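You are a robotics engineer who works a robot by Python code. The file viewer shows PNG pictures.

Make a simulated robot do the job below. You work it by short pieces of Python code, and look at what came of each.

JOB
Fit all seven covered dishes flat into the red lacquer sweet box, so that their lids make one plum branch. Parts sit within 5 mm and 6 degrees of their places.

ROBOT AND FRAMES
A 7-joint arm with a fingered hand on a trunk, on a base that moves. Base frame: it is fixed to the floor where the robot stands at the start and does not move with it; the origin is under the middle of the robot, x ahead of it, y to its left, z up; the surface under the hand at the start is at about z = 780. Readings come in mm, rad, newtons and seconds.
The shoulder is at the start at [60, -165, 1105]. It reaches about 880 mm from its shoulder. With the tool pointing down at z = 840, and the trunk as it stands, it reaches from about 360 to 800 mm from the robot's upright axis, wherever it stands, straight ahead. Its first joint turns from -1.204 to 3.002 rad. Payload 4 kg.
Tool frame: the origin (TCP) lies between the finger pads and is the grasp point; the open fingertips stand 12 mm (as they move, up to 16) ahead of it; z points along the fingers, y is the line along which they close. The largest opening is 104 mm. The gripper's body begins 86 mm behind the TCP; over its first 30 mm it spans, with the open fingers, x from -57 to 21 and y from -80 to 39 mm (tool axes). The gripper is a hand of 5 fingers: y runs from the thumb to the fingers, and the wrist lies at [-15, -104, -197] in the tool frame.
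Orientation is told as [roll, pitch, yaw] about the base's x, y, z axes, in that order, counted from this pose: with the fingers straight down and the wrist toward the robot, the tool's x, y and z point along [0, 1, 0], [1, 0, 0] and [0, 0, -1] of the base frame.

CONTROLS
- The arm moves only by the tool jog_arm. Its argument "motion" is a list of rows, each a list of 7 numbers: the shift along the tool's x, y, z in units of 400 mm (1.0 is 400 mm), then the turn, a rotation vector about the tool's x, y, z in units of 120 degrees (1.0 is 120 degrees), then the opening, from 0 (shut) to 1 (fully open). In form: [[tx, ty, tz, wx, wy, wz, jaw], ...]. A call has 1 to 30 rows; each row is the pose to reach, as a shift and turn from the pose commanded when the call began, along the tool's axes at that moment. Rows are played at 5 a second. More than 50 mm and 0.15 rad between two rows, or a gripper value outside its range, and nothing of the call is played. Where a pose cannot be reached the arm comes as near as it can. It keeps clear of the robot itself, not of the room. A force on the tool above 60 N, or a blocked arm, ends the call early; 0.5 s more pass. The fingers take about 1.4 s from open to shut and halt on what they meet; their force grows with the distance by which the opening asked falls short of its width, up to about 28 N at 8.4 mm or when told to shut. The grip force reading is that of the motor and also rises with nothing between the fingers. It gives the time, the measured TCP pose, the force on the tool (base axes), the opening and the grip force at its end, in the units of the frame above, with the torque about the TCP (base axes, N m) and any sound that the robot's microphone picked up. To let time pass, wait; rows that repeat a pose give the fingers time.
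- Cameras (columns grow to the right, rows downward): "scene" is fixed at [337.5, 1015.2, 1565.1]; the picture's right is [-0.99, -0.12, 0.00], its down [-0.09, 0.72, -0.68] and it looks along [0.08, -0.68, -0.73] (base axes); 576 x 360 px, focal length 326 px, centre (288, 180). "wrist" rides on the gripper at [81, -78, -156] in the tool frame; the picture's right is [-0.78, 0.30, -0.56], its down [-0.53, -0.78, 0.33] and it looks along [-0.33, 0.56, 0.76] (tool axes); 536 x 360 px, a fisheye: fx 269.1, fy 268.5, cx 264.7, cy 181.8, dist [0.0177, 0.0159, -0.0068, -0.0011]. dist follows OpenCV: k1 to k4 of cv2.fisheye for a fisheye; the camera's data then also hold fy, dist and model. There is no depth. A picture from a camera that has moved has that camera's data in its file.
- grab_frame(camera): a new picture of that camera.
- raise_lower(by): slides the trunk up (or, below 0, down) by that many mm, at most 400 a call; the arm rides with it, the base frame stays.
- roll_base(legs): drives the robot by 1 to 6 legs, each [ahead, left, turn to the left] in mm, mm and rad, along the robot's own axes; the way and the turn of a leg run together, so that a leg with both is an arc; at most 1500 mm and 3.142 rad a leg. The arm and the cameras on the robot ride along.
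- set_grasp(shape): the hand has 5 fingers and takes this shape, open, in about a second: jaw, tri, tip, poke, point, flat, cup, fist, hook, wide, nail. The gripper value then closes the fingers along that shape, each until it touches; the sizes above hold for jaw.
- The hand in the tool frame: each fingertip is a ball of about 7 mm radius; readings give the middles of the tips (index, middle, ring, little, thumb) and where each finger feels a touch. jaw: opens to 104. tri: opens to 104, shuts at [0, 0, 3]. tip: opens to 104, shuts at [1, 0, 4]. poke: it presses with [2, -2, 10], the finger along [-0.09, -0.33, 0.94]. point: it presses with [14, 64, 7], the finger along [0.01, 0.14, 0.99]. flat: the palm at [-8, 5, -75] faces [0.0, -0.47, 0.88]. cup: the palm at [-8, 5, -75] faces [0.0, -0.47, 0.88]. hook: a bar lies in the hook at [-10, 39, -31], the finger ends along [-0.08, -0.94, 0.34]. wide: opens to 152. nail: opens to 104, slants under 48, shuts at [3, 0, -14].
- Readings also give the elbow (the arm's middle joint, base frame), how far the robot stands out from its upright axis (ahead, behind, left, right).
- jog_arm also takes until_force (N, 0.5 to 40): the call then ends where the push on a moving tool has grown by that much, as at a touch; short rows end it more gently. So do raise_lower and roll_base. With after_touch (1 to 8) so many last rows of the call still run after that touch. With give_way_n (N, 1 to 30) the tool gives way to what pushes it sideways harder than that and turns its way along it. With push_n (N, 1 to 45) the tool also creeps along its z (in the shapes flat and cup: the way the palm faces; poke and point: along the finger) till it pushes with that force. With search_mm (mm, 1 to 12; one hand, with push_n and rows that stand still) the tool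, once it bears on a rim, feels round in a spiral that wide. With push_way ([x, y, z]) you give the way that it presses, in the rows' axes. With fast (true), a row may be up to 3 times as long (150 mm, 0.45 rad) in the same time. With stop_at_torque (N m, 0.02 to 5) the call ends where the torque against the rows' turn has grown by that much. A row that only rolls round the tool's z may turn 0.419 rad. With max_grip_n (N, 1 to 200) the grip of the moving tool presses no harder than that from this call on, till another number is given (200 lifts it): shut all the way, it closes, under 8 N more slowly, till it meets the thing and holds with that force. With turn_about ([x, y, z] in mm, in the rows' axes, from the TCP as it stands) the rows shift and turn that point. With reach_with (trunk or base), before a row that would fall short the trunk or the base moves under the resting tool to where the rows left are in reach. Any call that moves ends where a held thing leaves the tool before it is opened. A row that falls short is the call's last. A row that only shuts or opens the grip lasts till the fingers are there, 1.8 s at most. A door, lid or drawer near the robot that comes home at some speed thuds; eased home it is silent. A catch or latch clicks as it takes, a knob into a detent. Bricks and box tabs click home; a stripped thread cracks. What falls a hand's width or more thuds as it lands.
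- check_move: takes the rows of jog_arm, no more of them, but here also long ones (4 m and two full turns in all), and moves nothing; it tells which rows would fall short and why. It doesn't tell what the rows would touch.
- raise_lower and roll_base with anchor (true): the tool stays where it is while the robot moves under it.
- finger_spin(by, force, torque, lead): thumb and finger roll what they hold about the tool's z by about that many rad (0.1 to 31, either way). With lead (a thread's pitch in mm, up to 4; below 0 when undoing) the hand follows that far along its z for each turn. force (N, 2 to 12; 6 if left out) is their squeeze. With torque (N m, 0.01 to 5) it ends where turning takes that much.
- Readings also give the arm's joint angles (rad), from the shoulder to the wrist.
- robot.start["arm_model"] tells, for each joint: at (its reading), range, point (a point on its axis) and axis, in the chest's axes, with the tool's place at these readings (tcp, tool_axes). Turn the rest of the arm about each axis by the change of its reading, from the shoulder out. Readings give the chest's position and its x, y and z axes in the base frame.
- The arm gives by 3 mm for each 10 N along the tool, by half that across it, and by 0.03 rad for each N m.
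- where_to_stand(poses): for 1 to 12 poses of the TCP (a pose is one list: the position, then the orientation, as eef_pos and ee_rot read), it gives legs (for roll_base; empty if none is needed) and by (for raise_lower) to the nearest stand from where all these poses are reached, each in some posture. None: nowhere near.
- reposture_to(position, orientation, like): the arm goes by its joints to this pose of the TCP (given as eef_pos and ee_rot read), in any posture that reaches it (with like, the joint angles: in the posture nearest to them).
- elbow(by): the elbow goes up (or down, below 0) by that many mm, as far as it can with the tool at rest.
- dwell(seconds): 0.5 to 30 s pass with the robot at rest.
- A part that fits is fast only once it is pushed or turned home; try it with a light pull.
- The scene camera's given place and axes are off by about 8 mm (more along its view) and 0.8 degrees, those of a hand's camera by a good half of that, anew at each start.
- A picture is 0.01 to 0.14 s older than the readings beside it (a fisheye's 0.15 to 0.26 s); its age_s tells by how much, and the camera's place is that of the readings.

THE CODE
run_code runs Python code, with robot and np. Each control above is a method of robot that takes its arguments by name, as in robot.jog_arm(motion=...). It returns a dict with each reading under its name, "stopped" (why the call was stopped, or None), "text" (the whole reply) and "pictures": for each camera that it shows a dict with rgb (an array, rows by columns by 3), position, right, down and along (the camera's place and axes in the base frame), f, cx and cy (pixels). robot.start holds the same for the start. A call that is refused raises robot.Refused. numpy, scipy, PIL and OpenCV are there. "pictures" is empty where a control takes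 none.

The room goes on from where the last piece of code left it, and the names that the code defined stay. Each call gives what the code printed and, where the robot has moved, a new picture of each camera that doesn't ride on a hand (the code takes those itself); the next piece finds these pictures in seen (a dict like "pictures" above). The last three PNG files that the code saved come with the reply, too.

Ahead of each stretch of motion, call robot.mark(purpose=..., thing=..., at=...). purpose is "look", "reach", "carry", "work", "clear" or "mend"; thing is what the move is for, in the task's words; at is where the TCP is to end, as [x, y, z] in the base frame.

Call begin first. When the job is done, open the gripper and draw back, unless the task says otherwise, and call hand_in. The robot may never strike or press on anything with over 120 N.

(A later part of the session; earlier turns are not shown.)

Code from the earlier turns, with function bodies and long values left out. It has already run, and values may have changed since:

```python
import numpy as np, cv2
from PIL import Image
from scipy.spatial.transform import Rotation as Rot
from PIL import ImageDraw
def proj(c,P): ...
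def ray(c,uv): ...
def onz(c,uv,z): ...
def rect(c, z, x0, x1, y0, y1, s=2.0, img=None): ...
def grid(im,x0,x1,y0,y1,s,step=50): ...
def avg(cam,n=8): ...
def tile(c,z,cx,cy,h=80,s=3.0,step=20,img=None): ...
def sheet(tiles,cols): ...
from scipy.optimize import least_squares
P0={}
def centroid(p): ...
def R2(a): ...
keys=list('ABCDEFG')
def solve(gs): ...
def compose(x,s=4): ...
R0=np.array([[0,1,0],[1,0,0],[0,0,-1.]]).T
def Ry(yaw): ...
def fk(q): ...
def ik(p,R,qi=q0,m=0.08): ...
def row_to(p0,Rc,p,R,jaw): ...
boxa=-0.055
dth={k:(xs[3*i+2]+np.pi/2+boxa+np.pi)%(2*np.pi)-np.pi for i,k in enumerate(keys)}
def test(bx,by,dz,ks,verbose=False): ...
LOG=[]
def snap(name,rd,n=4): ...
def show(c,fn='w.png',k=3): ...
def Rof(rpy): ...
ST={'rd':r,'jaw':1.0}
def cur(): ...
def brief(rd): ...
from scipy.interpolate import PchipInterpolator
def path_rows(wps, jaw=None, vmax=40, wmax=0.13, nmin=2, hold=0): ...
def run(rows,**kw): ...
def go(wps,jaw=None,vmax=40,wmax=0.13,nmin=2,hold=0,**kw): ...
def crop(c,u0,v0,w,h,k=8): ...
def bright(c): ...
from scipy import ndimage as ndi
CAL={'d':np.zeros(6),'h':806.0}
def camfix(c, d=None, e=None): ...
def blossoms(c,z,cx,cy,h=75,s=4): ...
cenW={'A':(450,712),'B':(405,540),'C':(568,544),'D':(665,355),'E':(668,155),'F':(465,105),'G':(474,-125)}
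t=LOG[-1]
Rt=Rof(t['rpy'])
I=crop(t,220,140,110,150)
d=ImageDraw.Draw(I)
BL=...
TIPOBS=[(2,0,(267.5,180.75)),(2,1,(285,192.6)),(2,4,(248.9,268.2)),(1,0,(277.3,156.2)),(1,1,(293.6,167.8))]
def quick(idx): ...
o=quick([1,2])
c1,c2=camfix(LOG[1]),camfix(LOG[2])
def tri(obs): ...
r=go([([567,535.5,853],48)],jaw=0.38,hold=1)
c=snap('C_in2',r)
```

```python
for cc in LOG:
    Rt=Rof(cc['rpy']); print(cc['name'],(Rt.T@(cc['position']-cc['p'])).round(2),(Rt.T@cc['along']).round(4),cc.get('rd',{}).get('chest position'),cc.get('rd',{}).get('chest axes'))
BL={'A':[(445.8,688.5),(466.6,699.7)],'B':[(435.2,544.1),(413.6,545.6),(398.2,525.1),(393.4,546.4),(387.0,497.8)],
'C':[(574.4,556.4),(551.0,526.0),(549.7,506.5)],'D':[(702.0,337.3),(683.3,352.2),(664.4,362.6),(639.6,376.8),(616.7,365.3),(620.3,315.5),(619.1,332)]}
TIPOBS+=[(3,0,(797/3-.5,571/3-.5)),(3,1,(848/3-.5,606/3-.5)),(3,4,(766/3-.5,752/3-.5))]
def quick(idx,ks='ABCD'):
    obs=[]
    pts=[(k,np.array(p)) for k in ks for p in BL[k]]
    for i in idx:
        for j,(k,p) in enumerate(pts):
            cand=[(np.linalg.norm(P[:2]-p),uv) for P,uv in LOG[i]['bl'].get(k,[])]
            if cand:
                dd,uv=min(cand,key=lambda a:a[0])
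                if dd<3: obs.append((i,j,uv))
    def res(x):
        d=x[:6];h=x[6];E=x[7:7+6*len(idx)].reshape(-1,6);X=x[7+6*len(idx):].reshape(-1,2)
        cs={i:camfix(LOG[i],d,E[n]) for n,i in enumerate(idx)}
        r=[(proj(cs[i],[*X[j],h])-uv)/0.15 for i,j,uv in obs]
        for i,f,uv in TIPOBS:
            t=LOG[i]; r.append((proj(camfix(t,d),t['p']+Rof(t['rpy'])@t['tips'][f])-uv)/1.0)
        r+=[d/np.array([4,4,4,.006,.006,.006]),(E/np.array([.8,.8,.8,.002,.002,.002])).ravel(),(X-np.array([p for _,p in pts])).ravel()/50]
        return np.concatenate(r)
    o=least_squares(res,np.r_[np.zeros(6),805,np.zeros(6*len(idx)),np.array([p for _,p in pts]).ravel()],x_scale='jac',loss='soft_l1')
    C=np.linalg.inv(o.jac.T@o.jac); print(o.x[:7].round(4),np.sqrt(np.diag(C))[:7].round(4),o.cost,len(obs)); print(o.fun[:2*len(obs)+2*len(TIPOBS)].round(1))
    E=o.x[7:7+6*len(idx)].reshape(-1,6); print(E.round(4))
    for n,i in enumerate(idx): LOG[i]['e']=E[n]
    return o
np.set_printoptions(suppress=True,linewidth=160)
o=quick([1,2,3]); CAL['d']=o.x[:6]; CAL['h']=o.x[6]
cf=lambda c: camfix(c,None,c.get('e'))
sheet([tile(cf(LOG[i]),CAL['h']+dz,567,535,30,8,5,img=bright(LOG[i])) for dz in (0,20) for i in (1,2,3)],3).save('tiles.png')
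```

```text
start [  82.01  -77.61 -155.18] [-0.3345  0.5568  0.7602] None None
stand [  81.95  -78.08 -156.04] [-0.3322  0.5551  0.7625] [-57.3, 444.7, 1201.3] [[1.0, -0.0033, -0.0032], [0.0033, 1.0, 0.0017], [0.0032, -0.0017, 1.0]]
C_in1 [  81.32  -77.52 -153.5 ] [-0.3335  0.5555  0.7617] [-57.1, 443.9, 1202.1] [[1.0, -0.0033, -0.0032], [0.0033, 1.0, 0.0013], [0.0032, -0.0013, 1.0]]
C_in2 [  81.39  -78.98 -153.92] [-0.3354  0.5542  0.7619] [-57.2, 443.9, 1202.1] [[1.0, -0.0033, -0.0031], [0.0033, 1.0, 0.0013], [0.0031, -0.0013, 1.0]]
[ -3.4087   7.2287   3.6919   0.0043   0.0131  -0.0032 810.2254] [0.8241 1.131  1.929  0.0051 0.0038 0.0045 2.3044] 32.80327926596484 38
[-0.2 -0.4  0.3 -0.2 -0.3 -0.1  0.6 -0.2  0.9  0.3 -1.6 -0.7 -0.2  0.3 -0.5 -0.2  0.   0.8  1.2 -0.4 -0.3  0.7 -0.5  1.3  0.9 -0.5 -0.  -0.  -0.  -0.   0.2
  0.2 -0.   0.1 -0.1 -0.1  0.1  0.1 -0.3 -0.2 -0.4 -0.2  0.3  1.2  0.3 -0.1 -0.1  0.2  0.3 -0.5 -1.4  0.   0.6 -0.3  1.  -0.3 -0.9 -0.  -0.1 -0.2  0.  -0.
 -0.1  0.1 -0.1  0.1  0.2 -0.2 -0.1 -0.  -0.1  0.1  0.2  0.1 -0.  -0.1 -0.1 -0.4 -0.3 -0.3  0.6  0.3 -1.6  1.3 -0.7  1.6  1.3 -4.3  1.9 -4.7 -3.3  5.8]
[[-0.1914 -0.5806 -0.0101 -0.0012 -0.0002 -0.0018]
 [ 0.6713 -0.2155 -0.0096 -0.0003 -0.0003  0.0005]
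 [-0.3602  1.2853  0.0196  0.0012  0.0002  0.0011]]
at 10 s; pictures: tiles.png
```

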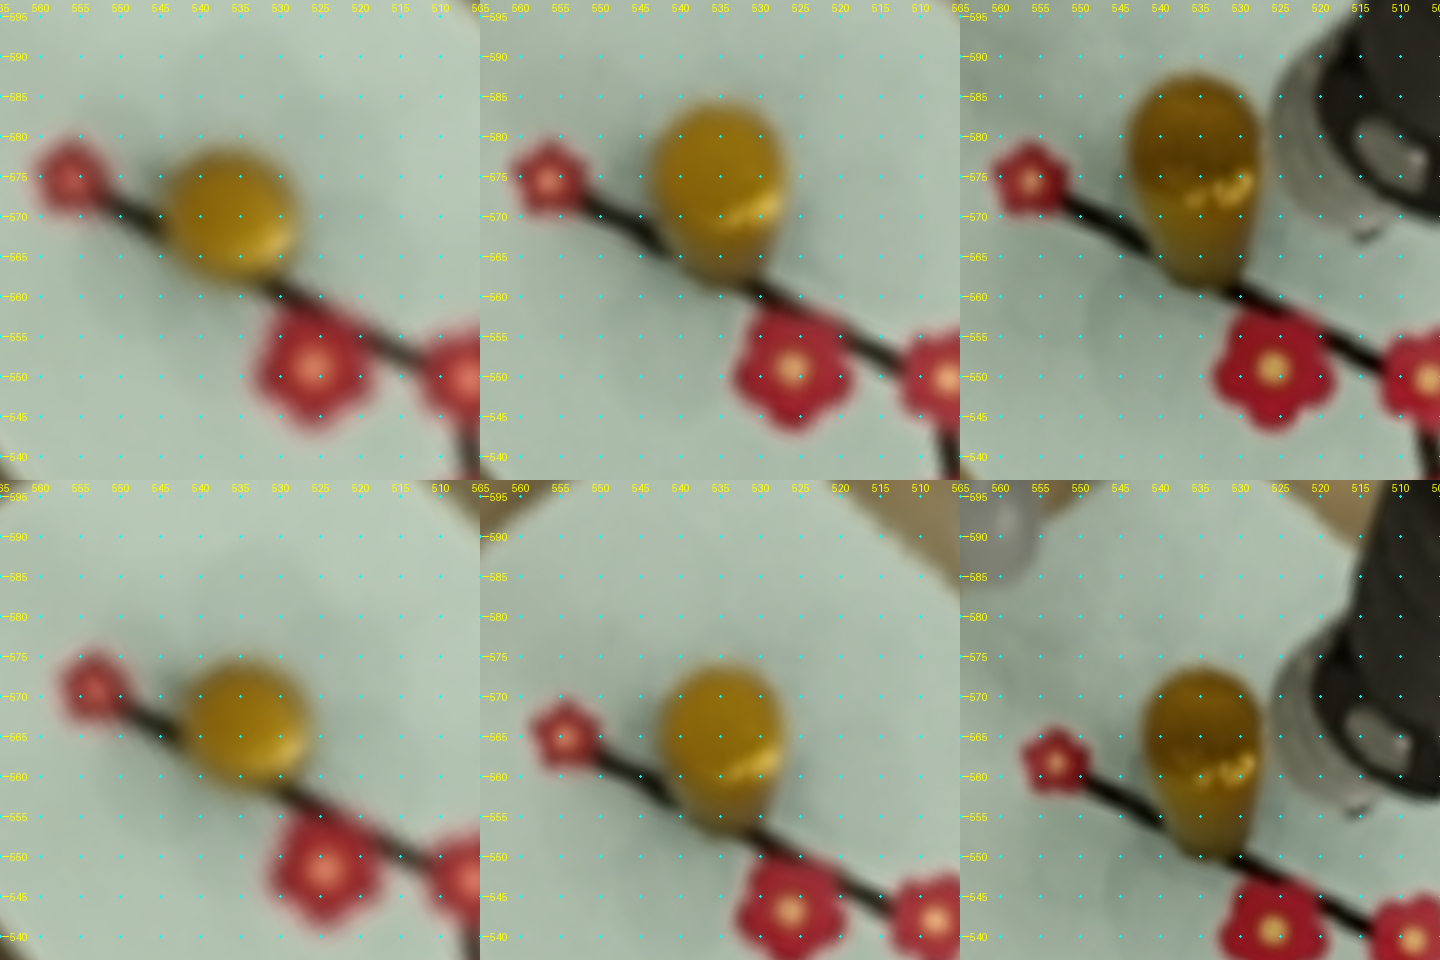

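```python
def orth(M):
    U,_,Vt=np.linalg.svd(M); return U@Vt
def Rcam(c): return orth(np.array([c['right'],c['down'],c['along']]).T)
CT_R=orth(np.mean([Rof(cc['rpy']).T@Rcam(cc) for cc in LOG],0)); CT_p=np.array([81.3,-78.0,-155.6]); print(CT_R.T.round(3))
def tool_of(c):
    # tool pose that belongs to a picture (camera reading + its fitted pose error)
    Rt=Rcam(c)@CT_R.T; p=np.asarray(c['position'])-Rt@CT_p
    e=c.get('e')
    if e is not None:
        Re=Rot.from_rotvec(e[3:]).as_matrix(); p=c['p']+Re@(p-c['p'])+e[:3]; Rt=Re@Rt
    return p,Rt
def rpy_of(Rt): return Rot.from_matrix(Rt@R0.T).as_euler('xyz')
def toolcam(d=None):
    c=dict(LOG[0]); c.update(position=CT_p,right=CT_R[:,0],down=CT_R[:,1],along=CT_R[:,2]); return camfix(c,d)
for i,f,uv in TIPOBS: print(i,f,(proj(toolcam(),LOG[i]['tips'][f])-uv).round(1))
for cc in LOG:
    p,Rt=tool_of(cc); p2,Rt2=tool_of({**cc,'e':None}); print(cc['name'],cc['p'],p2.round(1),p.round(1),np.degrees(cc['rpy']).round(2),np.degrees(rpy_of(Rt2)).round(2),np.degrees(rpy_of(Rt)).round(2))
t=LOG[-1]
I=crop(t,220,160,110,120); d=ImageDraw.Draw(I)
for u,v in proj(toolcam(),t['tips'][[0,1,4]]):
    x,y=(u-220+.5)*8,(v-160+.5)*8; d.ellipse([x-72,y-72,x+72,y+72],outline=(255,255,0))
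I.save('z.png')
```

```text
[[-0.776  0.297 -0.557]
 [-0.535 -0.777  0.332]
 [-0.334  0.555  0.762]]
2 0 [-1.6 -0. ]
2 1 [-2. -0.]
2 4 [-1.  -0.2]
1 0 [-2.4  0.6]
1 1 [-1.5  0.9]
3 0 [-0.3 -2.2]
3 1 [ 0.4 -2.7]
3 4 [-5.   7.8]
start [ 635.1  -28.3 1092.7] [ 635.8  -27.7 1092.5] [ 635.8  -27.7 1092.5] [0.11 0.11 0.  ] [ 0.1  -0.01 -0.04] [ 0.1  -0.01 -0.04]
stand [ 574.8  415.1 1092.5] [ 574.7  416.  1092.8] [ 574.5  415.5 1092.8] [ 0.06  0.06 -0.23] [ 0.12  0.11 -0.15] [ 0.06  0.1  -0.25]
C_in1 [559.4 531.3 932. ] [559.7 531.7 929.9] [560.4 531.5 929.9] [-0.06  0.06 44.75] [-0.03  0.05 44.75] [-0.05  0.05 44.78]
C_in2 [568.1 534.7 853.5] [567.4 533.7 851.8] [567.1 535.  851.9] [ 0.06  0.   48.19] [-0.03  0.08 48.15] [ 0.02  0.03 48.22]
at 10 s; pictures: z.png
```

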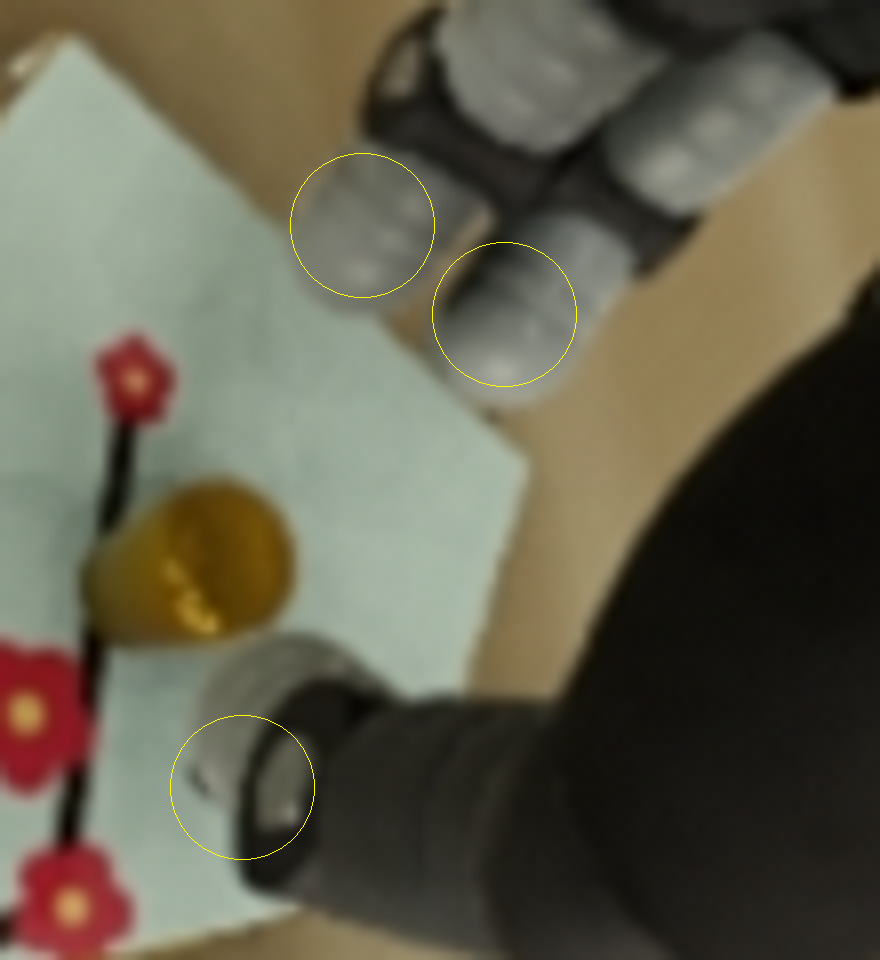

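```python
g=robot.grab_frame(camera='wrist'); print(g['text'],g['taken'])
c2=snap('C_in2b',ST['rd']); print(c2['position'],LOG[3]['position'],c2['along'],LOG[3]['along'],c2['age_s'])
sheet([crop(LOG[3],220,160,110,120),crop(c2,220,160,110,120)],2).save('z.png')
print(ST['rd']['text'])
```

```text
taken 
[ 454.9  530.  1007.5] [ 454.9  530.  1007.5] [ 0.6189  0.19   -0.7622] [ 0.6189  0.19   -0.7622] 0.171
t: 10.0
eef_pos: [568.1, 534.7, 853.5]
ee_rot: [0.001, 0.0, 0.841]
ft_force: [-0.5, -0.1, 0.8]
ft_torque: [0.02, 0.02, -0.01]
grip_width: 37.6
grasp_force: 0.1
shape: tri
fingertips: [[7.8, 27.0, 4.0], [-9.4, 27.5, 3.6], [-25.3, -7.3, -55.9], [-35.6, -8.3, -62.5], [0.1, -27.1, 4.1]]
joint angles: [0.986, 0.237, -1.073, 1.278, 0.918, -1.04, 0.012]
elbow: [283.0, 218.2, 1025.3]
joints allow a turn about the tool's z of: [2.094, -1.047]
trunk travel left (down, up): [-700.0, 210.0]
robot x, y, heading: [-59.2, 450.4, -0.007]
stands out: [689.0, 240.0, 240.0, 309.0]
chest position: [-57.2, 443.9, 1202.1]
chest axes: [[1.0, -0.0033, -0.0031], [0.0033, 1.0, 0.0013], [0.0031, -0.0013, 1.0]]
at 10 s; pictures: z.png
```

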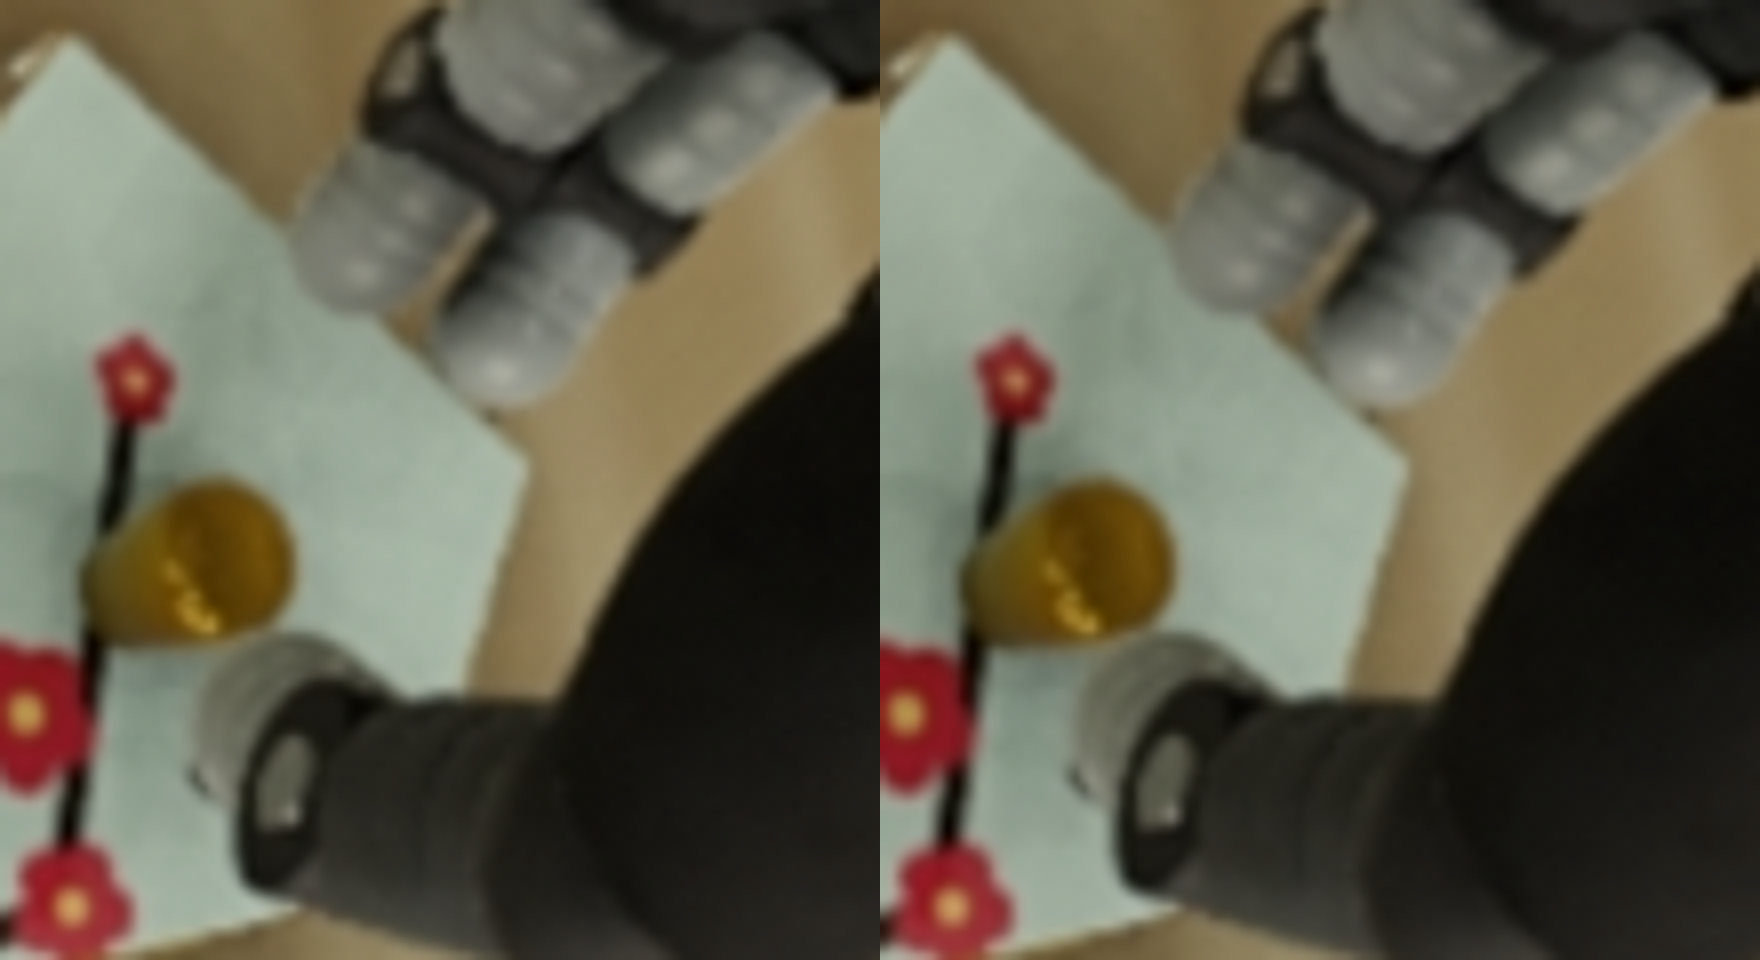

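```python
LOG.pop()
def setcur(c):
    p,Rt=tool_of(c); ST['pose']=(p,rpy_of(Rt))
def cur(): return ST['pose'][0].copy(),Rof(ST['pose'][1])
def path_rows(wps,jaw=None,vmax=40,wmax=0.13,nmin=2,hold=0,jstart=0.0):
    p0,Rc=cur(); rpy0=np.array(ST['pose'][1],float)
    K=[np.r_[p0,rpy0]]+[np.r_[w[0],(w[2] if len(w)>2 else (0,0)),np.radians(w[1])] for w in wps]; K=np.array(K)
    seg=np.maximum(np.linalg.norm(np.diff(K[:,:3],axis=0),axis=1)/vmax,np.linalg.norm(np.diff(K[:,3:],axis=0),axis=1)/wmax)+1e-6
    s=np.r_[0,np.cumsum(seg)]; f=PchipInterpolator(s,K) if len(K)>2 else (lambda u:K[0]+np.outer(u/s[-1],K[1]-K[0]))
    n=max(nmin,int(np.ceil(s[-1]))+1)
    while True:
        v=np.minimum(1,np.minimum(np.arange(1,n+1),np.arange(n,0,-1))/2.5); u=np.cumsum(v)/v.sum()*s[-1]
        Q=np.vstack([K[0],f(u)])
        if np.linalg.norm(np.diff(Q[:,:3],axis=0),axis=1).max()<=min(48,vmax*1.15) and np.linalg.norm(np.diff(Q[:,3:],axis=0),axis=1).max()<=min(.145,wmax*1.1): break
        n+=1
    j0=ST['jaw']; j1=j0 if jaw is None else jaw
    rows=[row_to(p0,Rc,q[:3],Rof(q[3:]),j0+(j1-j0)*np.clip(((i+1)/max(1,n-1)-jstart)/(1-jstart),0,1)) for i,q in enumerate(Q[1:])]
    return rows+[rows[-1]]*hold
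def grasp_at(kxy,yaw): return np.r_[kxy,0]-Ry(np.radians(yaw))@np.array([-0.5,2,0])
setcur(LOG[3])
pg=grasp_at([566.5,535],48.2); pg[2]=824.5
rows=path_rows([(pg,48.2)],vmax=12,nmin=4)
rows+=[rows[-1][:6]+[0.0]]*2
r=run(rows,max_grip_n=15)
c=snap('C_grip',r); show(c); print(tool_of(c)[0])
```

```text
t 13.3 pos [565.5, 533.5, 824.7] rot [ 0.06 -0.11 48.19] F [0.2, 0.2, -0.1] T [0.03, -0.02, 0.0] w 7.4 g 11.2 stop None
    mean force: [-0.8, 0.67, -0.68] | fingertips: [[8.9, 6.5, 3.8], [-9.3, 8.9, 3.5], [-25.9, -6.9, -61.9], [-36.4, -7.4, -68.3], [0.8, -13.7, 3.4]] | touch: [[4.2, 3.1, 4.4], [-6.6, 5.7, 3.7], -, -, [0.6, -9.8, 2.6]] | joint angles: [0.958, 0.232, -1.101, 1.236, 0.911, -0.977, -0.003] | joints allow a turn about the tool's z of: [2.094, -1.047]
[566.68709885 532.49333076 824.18892772]
at 13 s; pictures: scene, w.png
```

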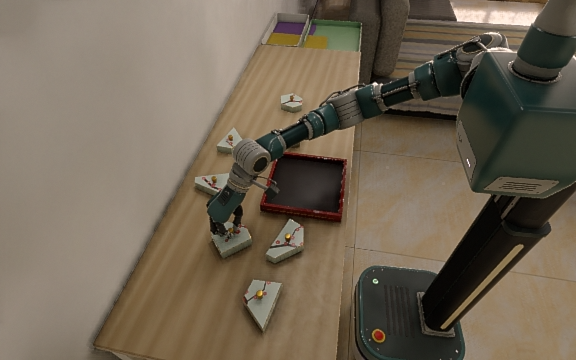

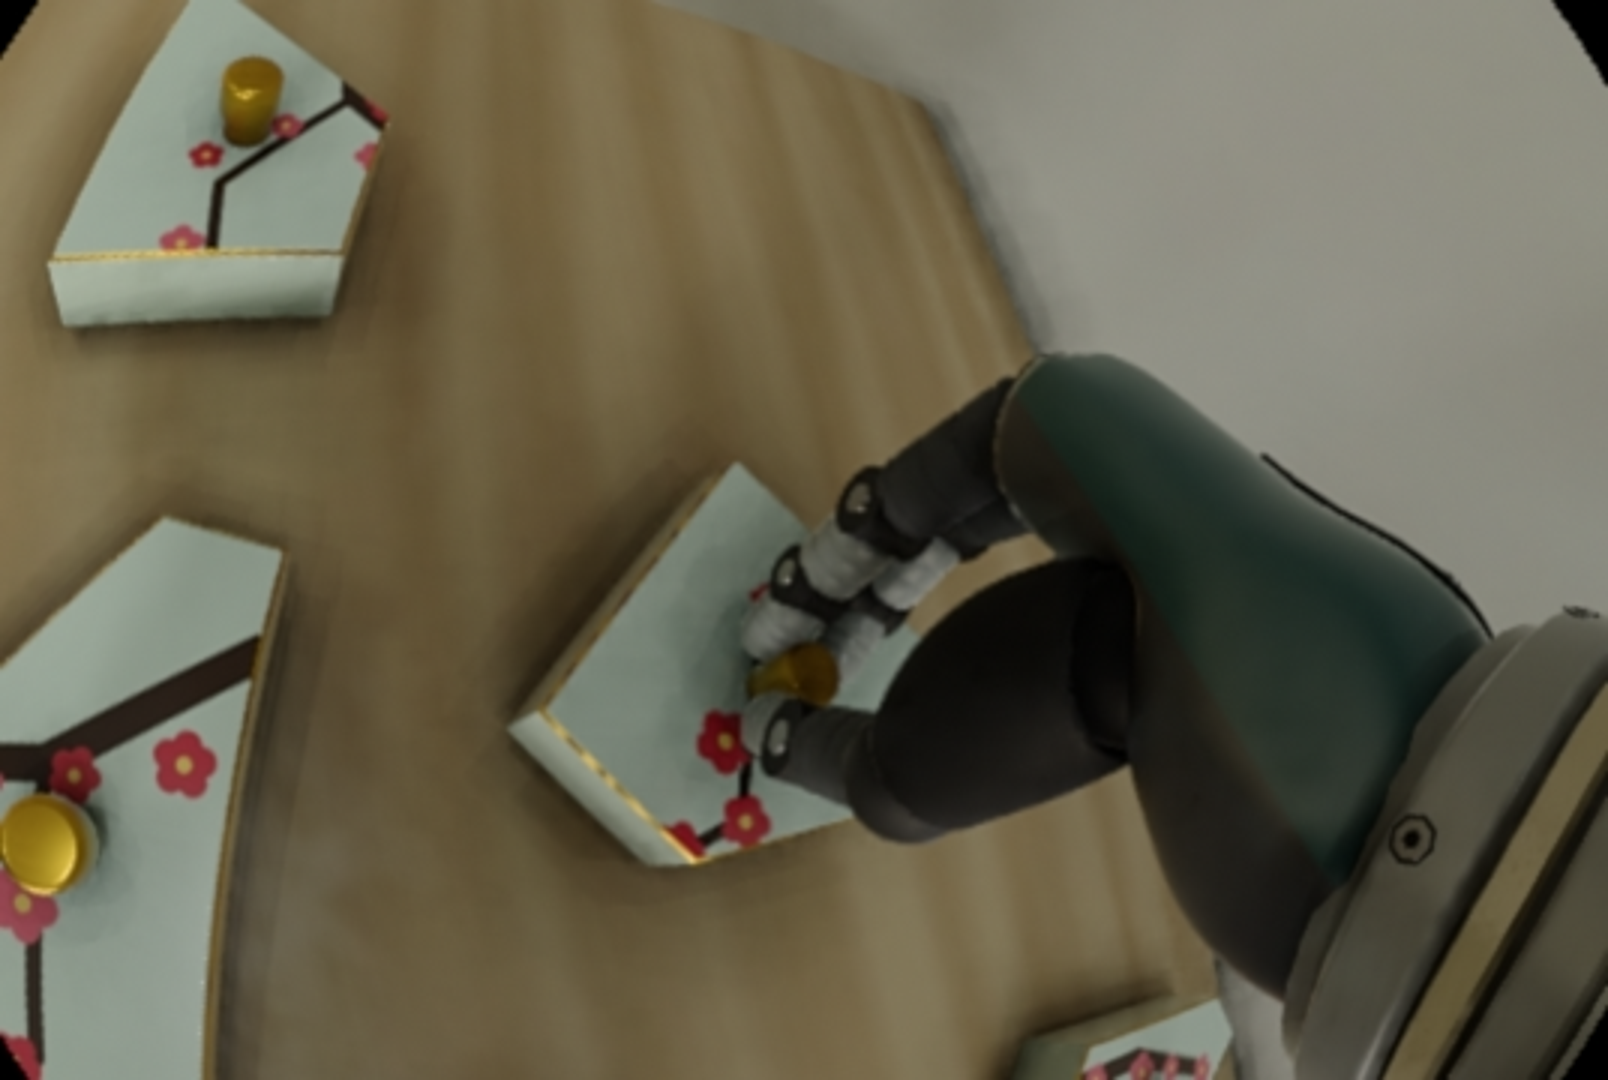

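```python
import scipy.sparse as sp, scipy.sparse.linalg as spl
FPX=269.
def rv(w):
    t=np.sqrt(w[0]*w[0]+w[1]*w[1]+w[2]*w[2]); K=np.array([[0,-w[2],w[1]],[w[2],0,-w[0]],[-w[1],w[0],0]])
    if t<1e-9: return np.eye(3)+K
    return np.eye(3)+np.sin(t)/t*K+(1-np.cos(t))/t/t*K@K
def Rz(a): c_,s_=np.cos(a),np.sin(a); return np.array([[c_,-s_,0],[s_,c_,0],[0,0,1]])
X={'d':CAL['d'].copy(),'h':np.array([CAL['h']])}
def prep(i):
    c=LOG[i]
    if 'tp' not in c:
        c['tp'],c['tR']=tool_of({**c,'e':None}); X[f'e{i}']=np.zeros(6); c['obs']={}; c.setdefault('state',dict(STATE))
        c['unit']={**{k:c[k] for k in('f','fy','cx','cy','dist','model')},'position':np.zeros(3),'right':np.array([1.,0,0]),'down':np.array([0,1.,0]),'along':np.array([0,0,1.])}
def toolpose(i,e): c=LOG[i]; return c['tp']+e[:3],rv(e[3:])@c['tR']
def campose(i,d,e):
    p,Rt=toolpose(i,e); return p+Rt@(CT_p+CT_R@d[:3]),Rt@CT_R@rv(d[3:])
def cam(i):
    p,Rm=campose(i,X['d'],X[f'e{i}']); o=dict(LOG[i]); o.update(position=p,right=Rm[:,0],down=Rm[:,1],along=Rm[:,2]); return o
def tool(i): return toolpose(i,X[f'e{i}'])
STATE={k:'table' for k in keys}
K0={'A':np.array([455.,697]),'B':np.array([408.,535]),'C':np.array([566.5,535]),'D':np.array([661.,350]),'E':np.array([664.,155]),'F':np.array([465.,102]),'G':np.array([474.,-125])}
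def pose_names(i,k):
    s=LOG[i]['state'][k]
    if s=='table': return ['h']
    if s=='held': return [f'g{i}']
    return ['hb',s]
def piece_pose(i,k,e,*a):
    s=LOG[i]['state'][k]
    if s=='table': return np.r_[K0[k],a[0][0]],np.eye(3)
    if s=='held':
        p,Rt=toolpose(i,e); g=a[0]; return p+Rt@g[:3],Rt@R0.T@rv([g[3],g[4],0])@Rz(g[5])
    return np.r_[a[1][:2],a[0][0]],Rz(a[1][2])
def ppose(i,k): return piece_pose(i,k,X[f'e{i}'],*[X[n] for n in pose_names(i,k)])
def lift3(v): v=np.asarray(v).reshape(-1,2); return np.c_[v,np.zeros(len(v))]
def sample(img,uv): return cv2.remap(img,uv[...,0].astype(np.float32),uv[...,1].astype(np.float32),cv2.INTER_CUBIC)
def profiles(c,A,B,inner,Rr,t0=0.08,sp_=2.5):
    L=np.linalg.norm(proj(c,A)-proj(c,B)); n=int(L*(1-2*t0)/sp_)
    if n<2 or n>400: return None
    t=np.linspace(t0,1-t0,n); P=A+t[:,None]*(B-A); uv=proj(c,P); T=proj(c,P+(B-A)*1e-3)-uv; T/=np.linalg.norm(T,axis=1)[:,None]
    N=np.c_[T[:,1],-T[:,0]]; N*=np.sign(((uv-proj(c,P+inner))*N).sum(1))[:,None]
    s=np.arange(-Rr-4,Rr+4.01,0.25); img=c['rgb'].astype(np.float32)
    pr=np.mean([sample(img,uv[:,None]+N[:,None]*s[None,:,None]+T[:,None]*o_) for o_ in(-1,0,1)],0)
    ok=(uv[:,0]>6)&(uv[:,0]<530)&(uv[:,1]>6)&(uv[:,1]<354)
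    return uv,N,s,pr,ok,P
HAND=np.zeros((360,536),np.uint8)
cv2.fillPoly(HAND,[np.int32(np.array([(990,370),(1040,340),(1130,345),(1608,560),(1608,1080),(1270,1080),(1110,800),(950,900),(850,880),(845,740),(900,640),(990,560)])/3)],1)
def handmask(c):
    m=HAND.copy(); tc=toolcam(X['d']); t=proj(tc,c['tips'][[0,1,4]])
    for a,b in[(t[0],(290,150)),(t[0],(335,135)),(t[1],(335,170)),(t[2],(295,262))]: cv2.line(m,tuple(np.int32(a)),tuple(np.int32(b)),1,30)
    cv2.fillPoly(m,[np.int32([t[0],(290,150),(335,125),(340,175),t[1]])],1)
    return m
def hidden(i,k,P):
    # points hidden behind the held dish
    c=cam(i); hid=np.zeros(len(P),bool)
    for j in keys:
        if j!=k and LOG[i]['state'][j]=='held':
            p,Rp=ppose(i,j); V=lift3(X['V'+j]); W=np.vstack([V,V-[0,0,29]])@Rp.T+p
            hull=cv2.convexHull(proj(c,W).astype(np.float32))
            hid|=np.array([cv2.pointPolygonTest(hull,(float(u),float(v)),True)>-3 for u,v in proj(c,P)])
    return hid
def observe(i,k,Rr=2.0,tol=2.0):
    c=cam(i); p,Rp=ppose(i,k); V=lift3(X['V'+k])@Rp.T+p; m=handmask(c); E=[];UV=[];Wt=[]
    if (p-c['position'])@c['along']<20: LOG[i]['obs'].pop(k,None); return
    for j in range(len(V)):
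        A,B=V[j],V[(j+1)%len(V)]; inn=np.cross(B-A,Rp[:,2]); inn/=np.linalg.norm(inn); inn*=np.sign(inn@(p-A))
        o=profiles(c,A,B,inn,Rr)
        if o is None: continue
        uv,N,s,pr,ok,P=o
        if not ok.any(): continue
        ok&=~hidden(i,k,P); near=(c['position']-A)@inn<0
        sig=pr[...,2]; g=-(np.gradient(sig,axis=1))*4
        for n in np.nonzero(ok)[0]:
            if m[int(uv[n,1]),int(uv[n,0])]: continue
            w=np.nonzero(np.abs(s)<=Rr)[0]; gg=g[n,w]
            pk=[a for a in w[1:-1] if g[n,a]>=g[n,a-1] and g[n,a]>g[n,a+1] and g[n,a]>max(0.5*gg.max(),0.08*sig[n,a-8])]
            if not pk: continue
            a=pk[0]; ci=pr[n,a-14:a-6].mean(0)
            if not(ci[1]>ci[0]*1.0 and ci[2]>0.85*ci[0] and ci[1]>60 and sig[n,a-14:a-6].std()<0.05*ci[2]): continue
            ww=np.clip(g[n,a-3:a+4]-0.5*g[n,a],0,None); so=(s[a-3:a+4]*ww).sum()/ww.sum()
            E.append(j);UV.append(uv[n]+N[n]*so);Wt.append(0.6 if near else 1.0)
    Bl=lift3(X['B'+k])@Rp.T+p if 'B'+k in X else np.zeros((0,3)); bi=[];bu=[]
    if len(Bl):
        det=blossoms(c,p[2],p[0],p[1]); hid=hidden(i,k,Bl)
        for j,Pb in enumerate(Bl):
            u0=proj(c,Pb)
            cand=[(np.linalg.norm(uv-u0),uv) for _,uv in det]
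            if cand and not hid[j]:
                dd,uv=min(cand,key=lambda a:a[0])
                if dd<tol: bi.append(j);bu.append(uv)
    if len(E)<8 and len(bi)<2: LOG[i]['obs'].pop(k,None); return
    UV=np.array(UV).reshape(-1,2);bu=np.array(bu).reshape(-1,2)
    LOG[i]['obs'][k]=dict(E=np.array(E,int),UV=UV,ray=ray(c['unit'],UV),w=np.array(Wt),bi=np.array(bi,int),bu=bu)
def f_piece(i,k):
    o=LOG[i]['obs'][k]; un=LOG[i]['unit']; hasB='B'+k in X
    def f(d,e,V,*a):
        if hasB: Bv,a=a[0],a[1:]
        cp,Rm=campose(i,d,e); p,Rp=piece_pose(i,k,e,*a); M=Rm.T@Rp; t=Rm.T@(p-cp)
        W=V.reshape(-1,2)@M[:,:2].T+t; n=np.cross(W,np.roll(W,-1,0)); n/=np.linalg.norm(n,axis=1)[:,None]
        r=(o['ray']*n[o['E']]).sum(1)*FPX*o['w']/0.45
        if len(o['bi']): r=np.r_[r,((proj(un,Bv.reshape(-1,2)[o['bi']]@M[:,:2].T+t)-o['bu'])/0.13).ravel()]
        return r
    return (f,['d',f'e{i}','V'+k]+(['B'+k] if hasB else [])+pose_names(i,k),True)
EXTRA=[]; X0={}
def factors(idx):
    F=[(lambda d:d/np.array([4,4,4,.006,.006,.006]),['d'],False)]
    for i,f_,uv in TIPOBS[:5]:
        F.append((lambda d,i=i,f_=f_,uv=uv:(proj(toolcam(d),LOG[i]['tips'][f_])-uv)/1.5,['d'],False))
    for i in idx:
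        sg=np.array([.7,.7,.7,.0012,.0012,.0012])*(4 if i==0 else 1)
        F.append((lambda e,sg=sg:e/sg,[f'e{i}'],False))
        for k in LOG[i]['obs']: F.append(f_piece(i,k) if k in keys else f_box(i))
    return F+EXTRA
def solve_ba(idx,free=None,it=6,verbose=True):
    F=factors(idx); names=[]
    for _,ns,_ in F:
        for n in ns:
            if n not in names and(free is None or n in free): names.append(n)
    off=np.cumsum([0]+[len(X[n]) for n in names]); pos={n:off[j] for j,n in enumerate(names)}
    F=[f for f in F if any(n in pos for n in f[1])]
    for t in range(it):
        H=np.eye(off[-1])*1e-3; b=np.zeros(off[-1]); cost=0
        for f,ns,rob in F:
            a=[X[n] for n in ns]; r=f(*a); w=1/(1+(r/2)**2) if rob and t>0 else (1/np.sqrt(1+(r/2)**2) if rob else np.ones(len(r))); cost+=(w*r*r).sum()
            J=[];ix=[]
            for m,n in enumerate(ns):
                if n not in pos: continue
                for q in range(len(a[m])):
                    a2=list(a); v=a[m].copy(); v[q]+=1e-5; a2[m]=v; J.append((f(*a2)-r)/1e-5); ix.append(pos[n]+q)
            J=np.array(J); ix=np.array(ix); H[np.ix_(ix,ix)]+=(J*w)@J.T; b[ix]+=(J*w)@r
        dx=-np.linalg.solve(H,b)
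        for n in names: X[n]=X[n]+dx[pos[n]:pos[n]+len(X[n])]
        if np.abs(dx).max()<0.01 and t>0: break
    C=np.linalg.inv(H); sd=np.sqrt(np.diag(C)); SD.update({n:sd[pos[n]:pos[n]+len(X[n])] for n in names})
    if verbose: print('cost',round(cost,1),'it',t)
SD={}
def overlay(i,ks=None,k_=3,box=None):
    c=cam(i); I=Image.fromarray(bright(c).astype(np.uint8)).resize((536*k_,360*k_),Image.BICUBIC); d=ImageDraw.Draw(I)
    for k in (ks or keys):
        if 'V'+k not in X: continue
        p,Rp=ppose(i,k); V=lift3(X['V'+k])@Rp.T+p
        if (p-c['position'])@c['along']<20: continue
        for j in range(len(V)):
            uv=(proj(c,V[j]+np.linspace(0,1,12)[:,None]*(V[(j+1)%len(V)]-V[j]))+.5)*k_; d.line([tuple(u) for u in uv],fill=(0,90,255))
    for k,o in LOG[i]['obs'].items():
        for u,v in (o['UV']+.5)*k_: d.ellipse([u-1,v-1,u+1,v+1],fill=(0,255,0))
        for u,v in (o.get('bu',np.zeros((0,2)))+.5)*k_: d.ellipse([u-3,v-3,u+3,v+3],outline=(0,255,255))
    if 'box' in X: draw_box(d,c,k_)
    return I if box is None else I.crop(tuple(b*k_ for b in box))
for i in range(len(LOG)): prep(i)
for k in keys: X['V'+k]=((P0[k]-centroid(P0[k])[0])*0.975).ravel()
for k in 'ABCD': X['B'+k]=(np.array(BL[k])-K0[k]).ravel()
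LOG[4]['state']['C']='held'
def set_held(i,k,p,Rp):
    tp,Rt=tool(i); M=R0@Rt.T@Rp; a=np.arctan2(M[1,0],M[0,0]); w=Rot.from_matrix(M@Rz(-a)).as_rotvec(); X[f'g{i}']=np.r_[Rt.T@(p-tp),w[0],w[1],a]
set_held(4,'C',np.r_[K0['C'],X['h'][0]],np.eye(3))
def on_table(i,k):
    def f(e,g,h):
        p,Rp=piece_pose(i,k,e,g); return np.array([(p[2]-h[0])/0.3,Rp[0,2]/0.006,Rp[1,2]/0.006])
    return (f,[f'e{i}',f'g{i}','h'],False)
EXTRA.append(on_table(4,'C'))
idx=[1,2,3,4]
for Rr in (6,3,2):
    for i in idx:
        for k in 'ABCD': observe(i,k,Rr,Rr+1)
    solve_ba(idx)
print(X['d'].round(4),SD['d'].round(4),X['h'],SD['h'],X['g4'].round(3))
for i in idx: print(i,X[f'e{i}'].round(4),{k:(len(o['E']),len(o['bi'])) for k,o in LOG[i]['obs'].items()})
for k in 'ABCD':
    V=X['V'+k].reshape(-1,2); print(k,centroid(V),np.linalg.norm(np.roll(V,-1,0)-V,axis=1).round(1),SD['V'+k].max().round(2))
overlay(2).save('o1.png'); overlay(4).save('o2.png')
```

```text
cost 352.7 it 5
cost 179.1 it 5
cost 134.1 it 5
[-4.2248  7.4795  7.3859  0.0048  0.0128 -0.0026] [0.619  0.8215 1.5268 0.0034 0.0023 0.0035] [806.48787543] [1.67197414] [-0.396 -1.099 17.985  0.    -0.    -0.838]
1 [-0.0445 -0.525   0.0078 -0.0006 -0.0002 -0.0021] {'B': (62, 5), 'C': (58, 3), 'D': (33, 7)}
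2 [ 0.9401 -1.1442 -0.0628 -0.0008 -0.0003  0.0004] {'A': (69, 1), 'B': (94, 5), 'C': (82, 3), 'D': (27, 5)}
3 [-0.0622  0.2921 -0.0374  0.0009 -0.      0.001 ] {'A': (84, 2), 'B': (85, 3), 'C': (73, 3), 'D': (23, 1)}
4 [-0.8327  1.3764  0.0924  0.0003  0.0003  0.0007] {'A': (76, 2), 'B': (86, 2), 'C': (60, 2), 'D': (22, 1)}
A (array([-1.57806039,  2.26731614]), np.float64(5788.227383233332)) [ 83.7  51.9  71.1 113.8] 1.58
B (array([ 3.56199611, -4.91944596]), np.float64(6662.924832864677)) [128.4  46.1  57.   86.3  25.8] 1.18
C (array([3.58472854, 4.44670249]), np.float64(6626.958302771375)) [74.2 54.5 52.7 47.9 86.6] 1.24
D (array([ 2.54283018, -2.94287608]), np.float64(6432.002668036574)) [ 22.5 105.5  59.4  54.2  90.3] 2.23
at 13 s; pictures: o1.png, o2.png
```

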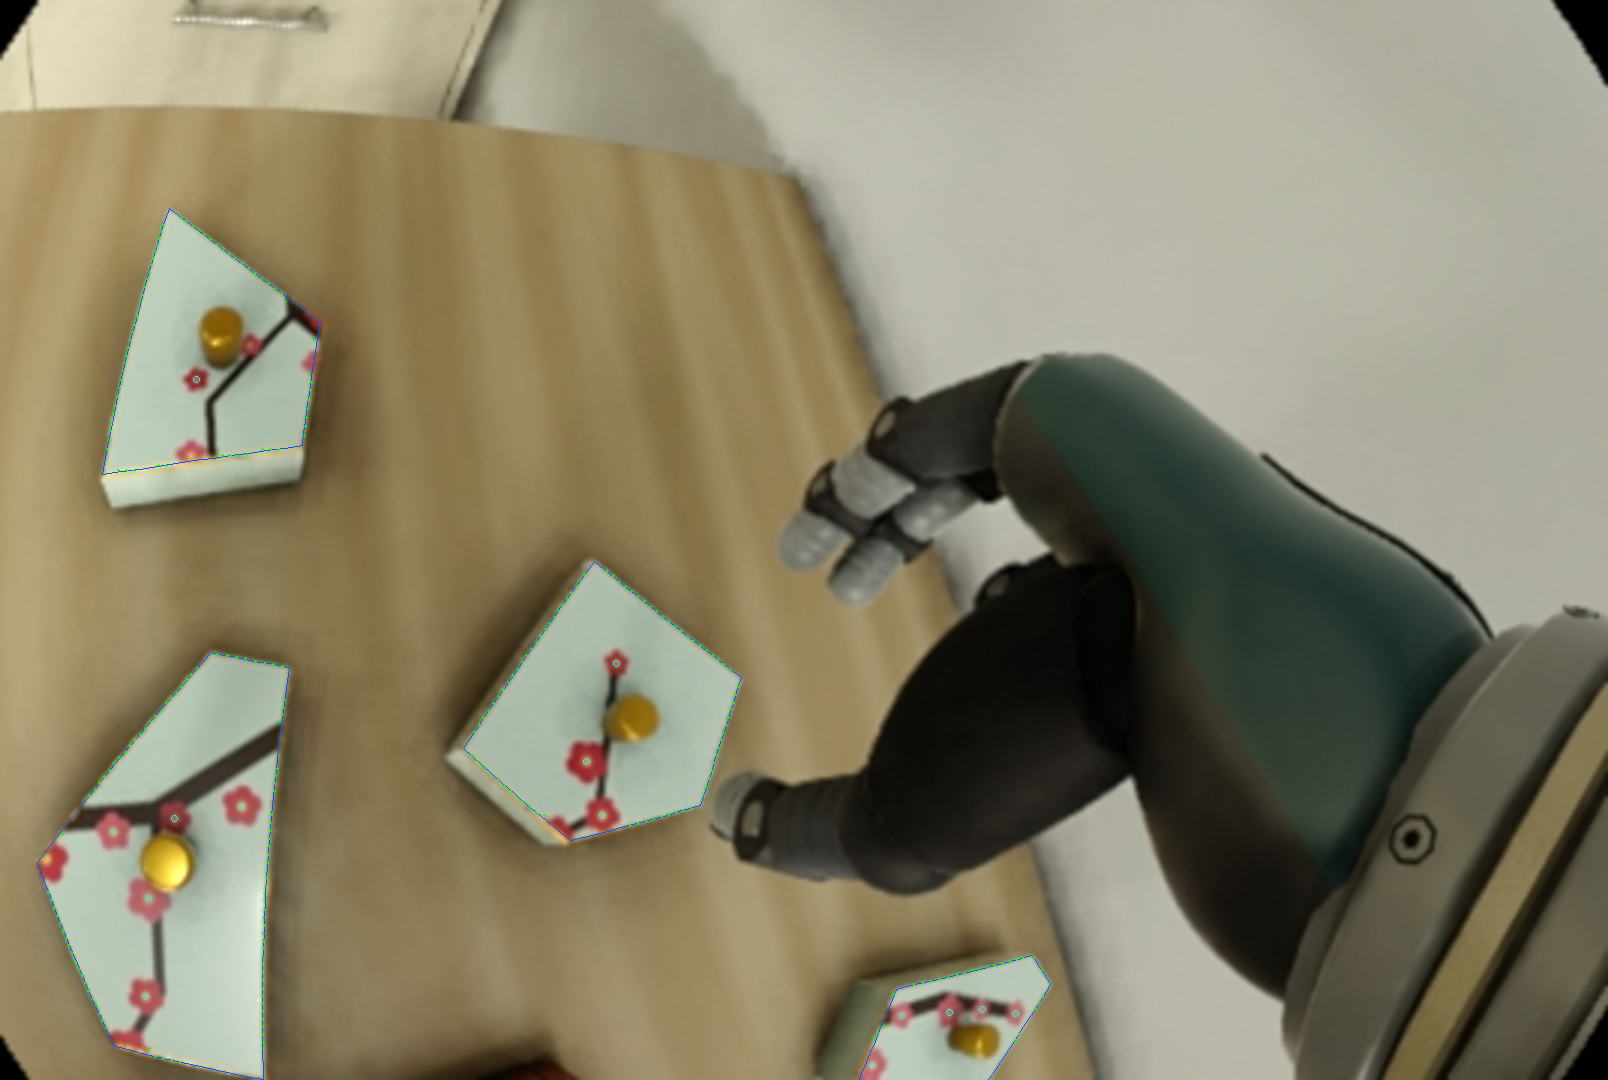

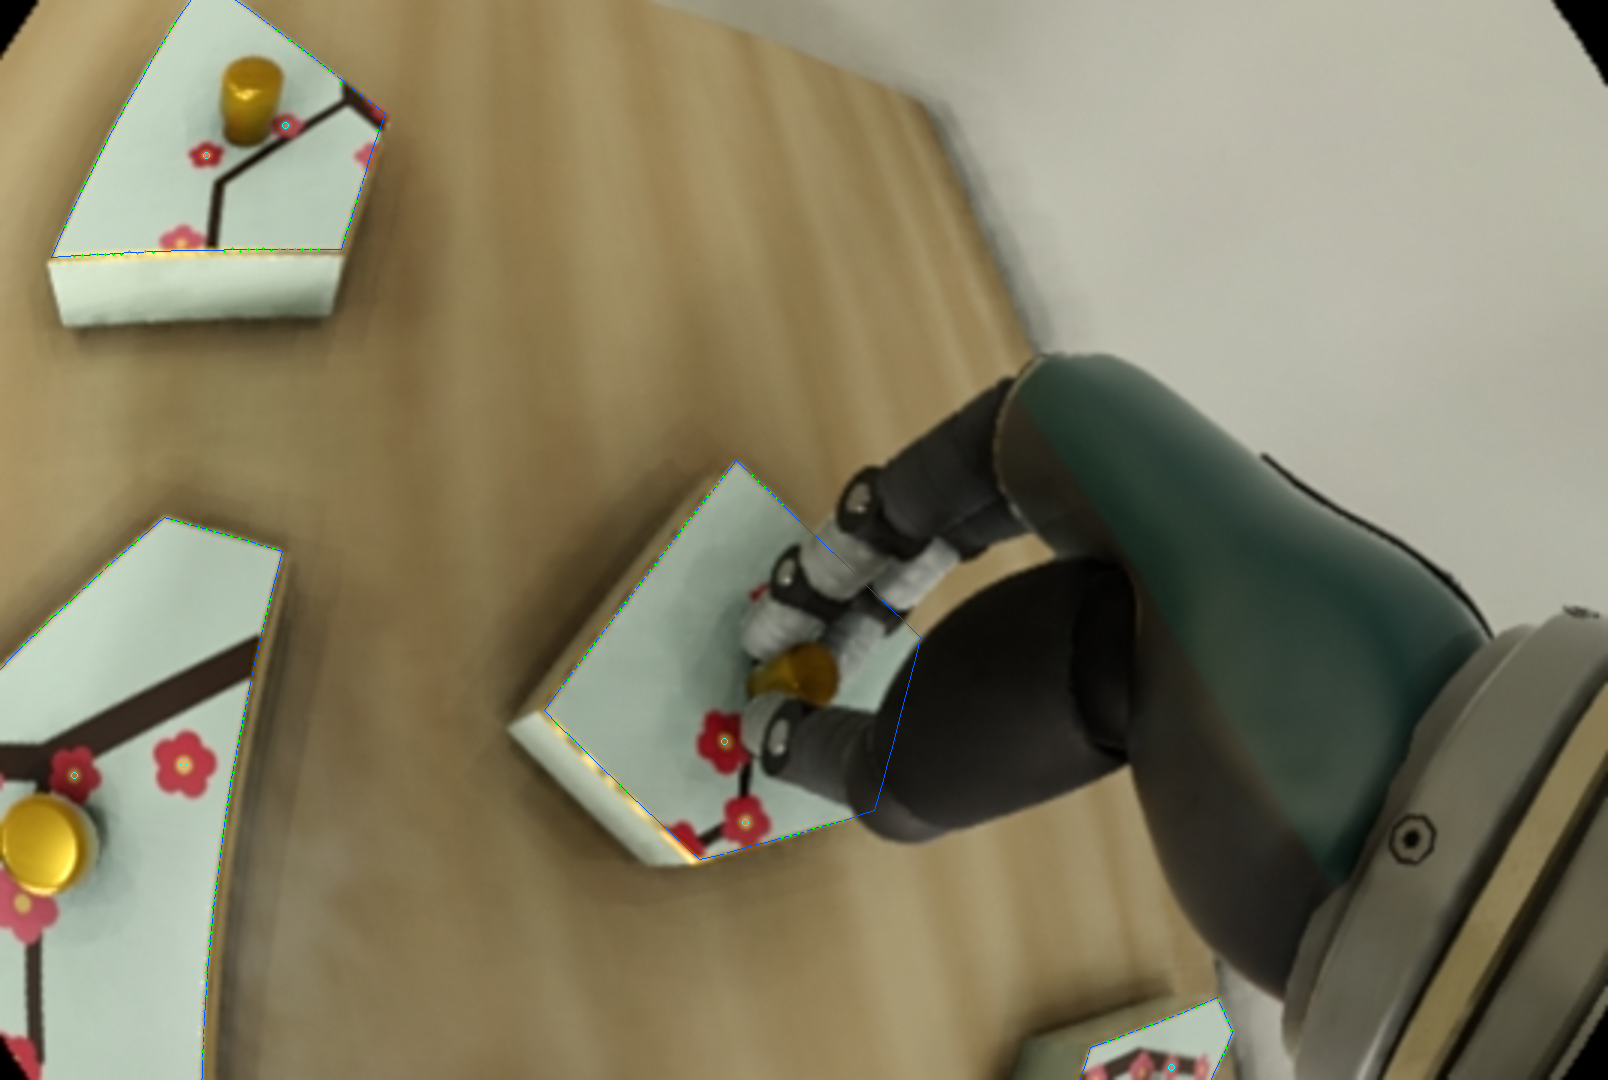

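```python
def setcur(i):
    p,Rt=tool(i); ST['pose']=(p,rpy_of(Rt))
def newpic(name,rd,n=4):
    c=snap(name,rd,n); i=len(LOG)-1; prep(i)
    if 'held' in STATE.values(): X[f'g{i}']=X[f'g{i-1}'].copy()
    return i
STATE['C']='held'
V=X['VC'].reshape(-1,2); e0=V[1]-V[0]; a_now=np.arctan2(e0[1],e0[0])
# edge 0 of C is to run along the left wall, pointing +x ... far wall order for this layout
print(np.degrees(a_now), np.degrees(dth['C']))
boxc=np.array([378.,308.])
th=boxa-a_now; print(np.degrees(th))
```

```text
-52.277924387085584 -42.26673177197262
49.12665651386606
at 13 s; pictures: none, as the robot has not moved
```

```python
c1=cam(1)
grid(rect(c1,807,380,540,150,450,5,bright(c1)),380,540,150,450,5,10).save('box.png')
```

```text
at 13 s; pictures: box.png
```

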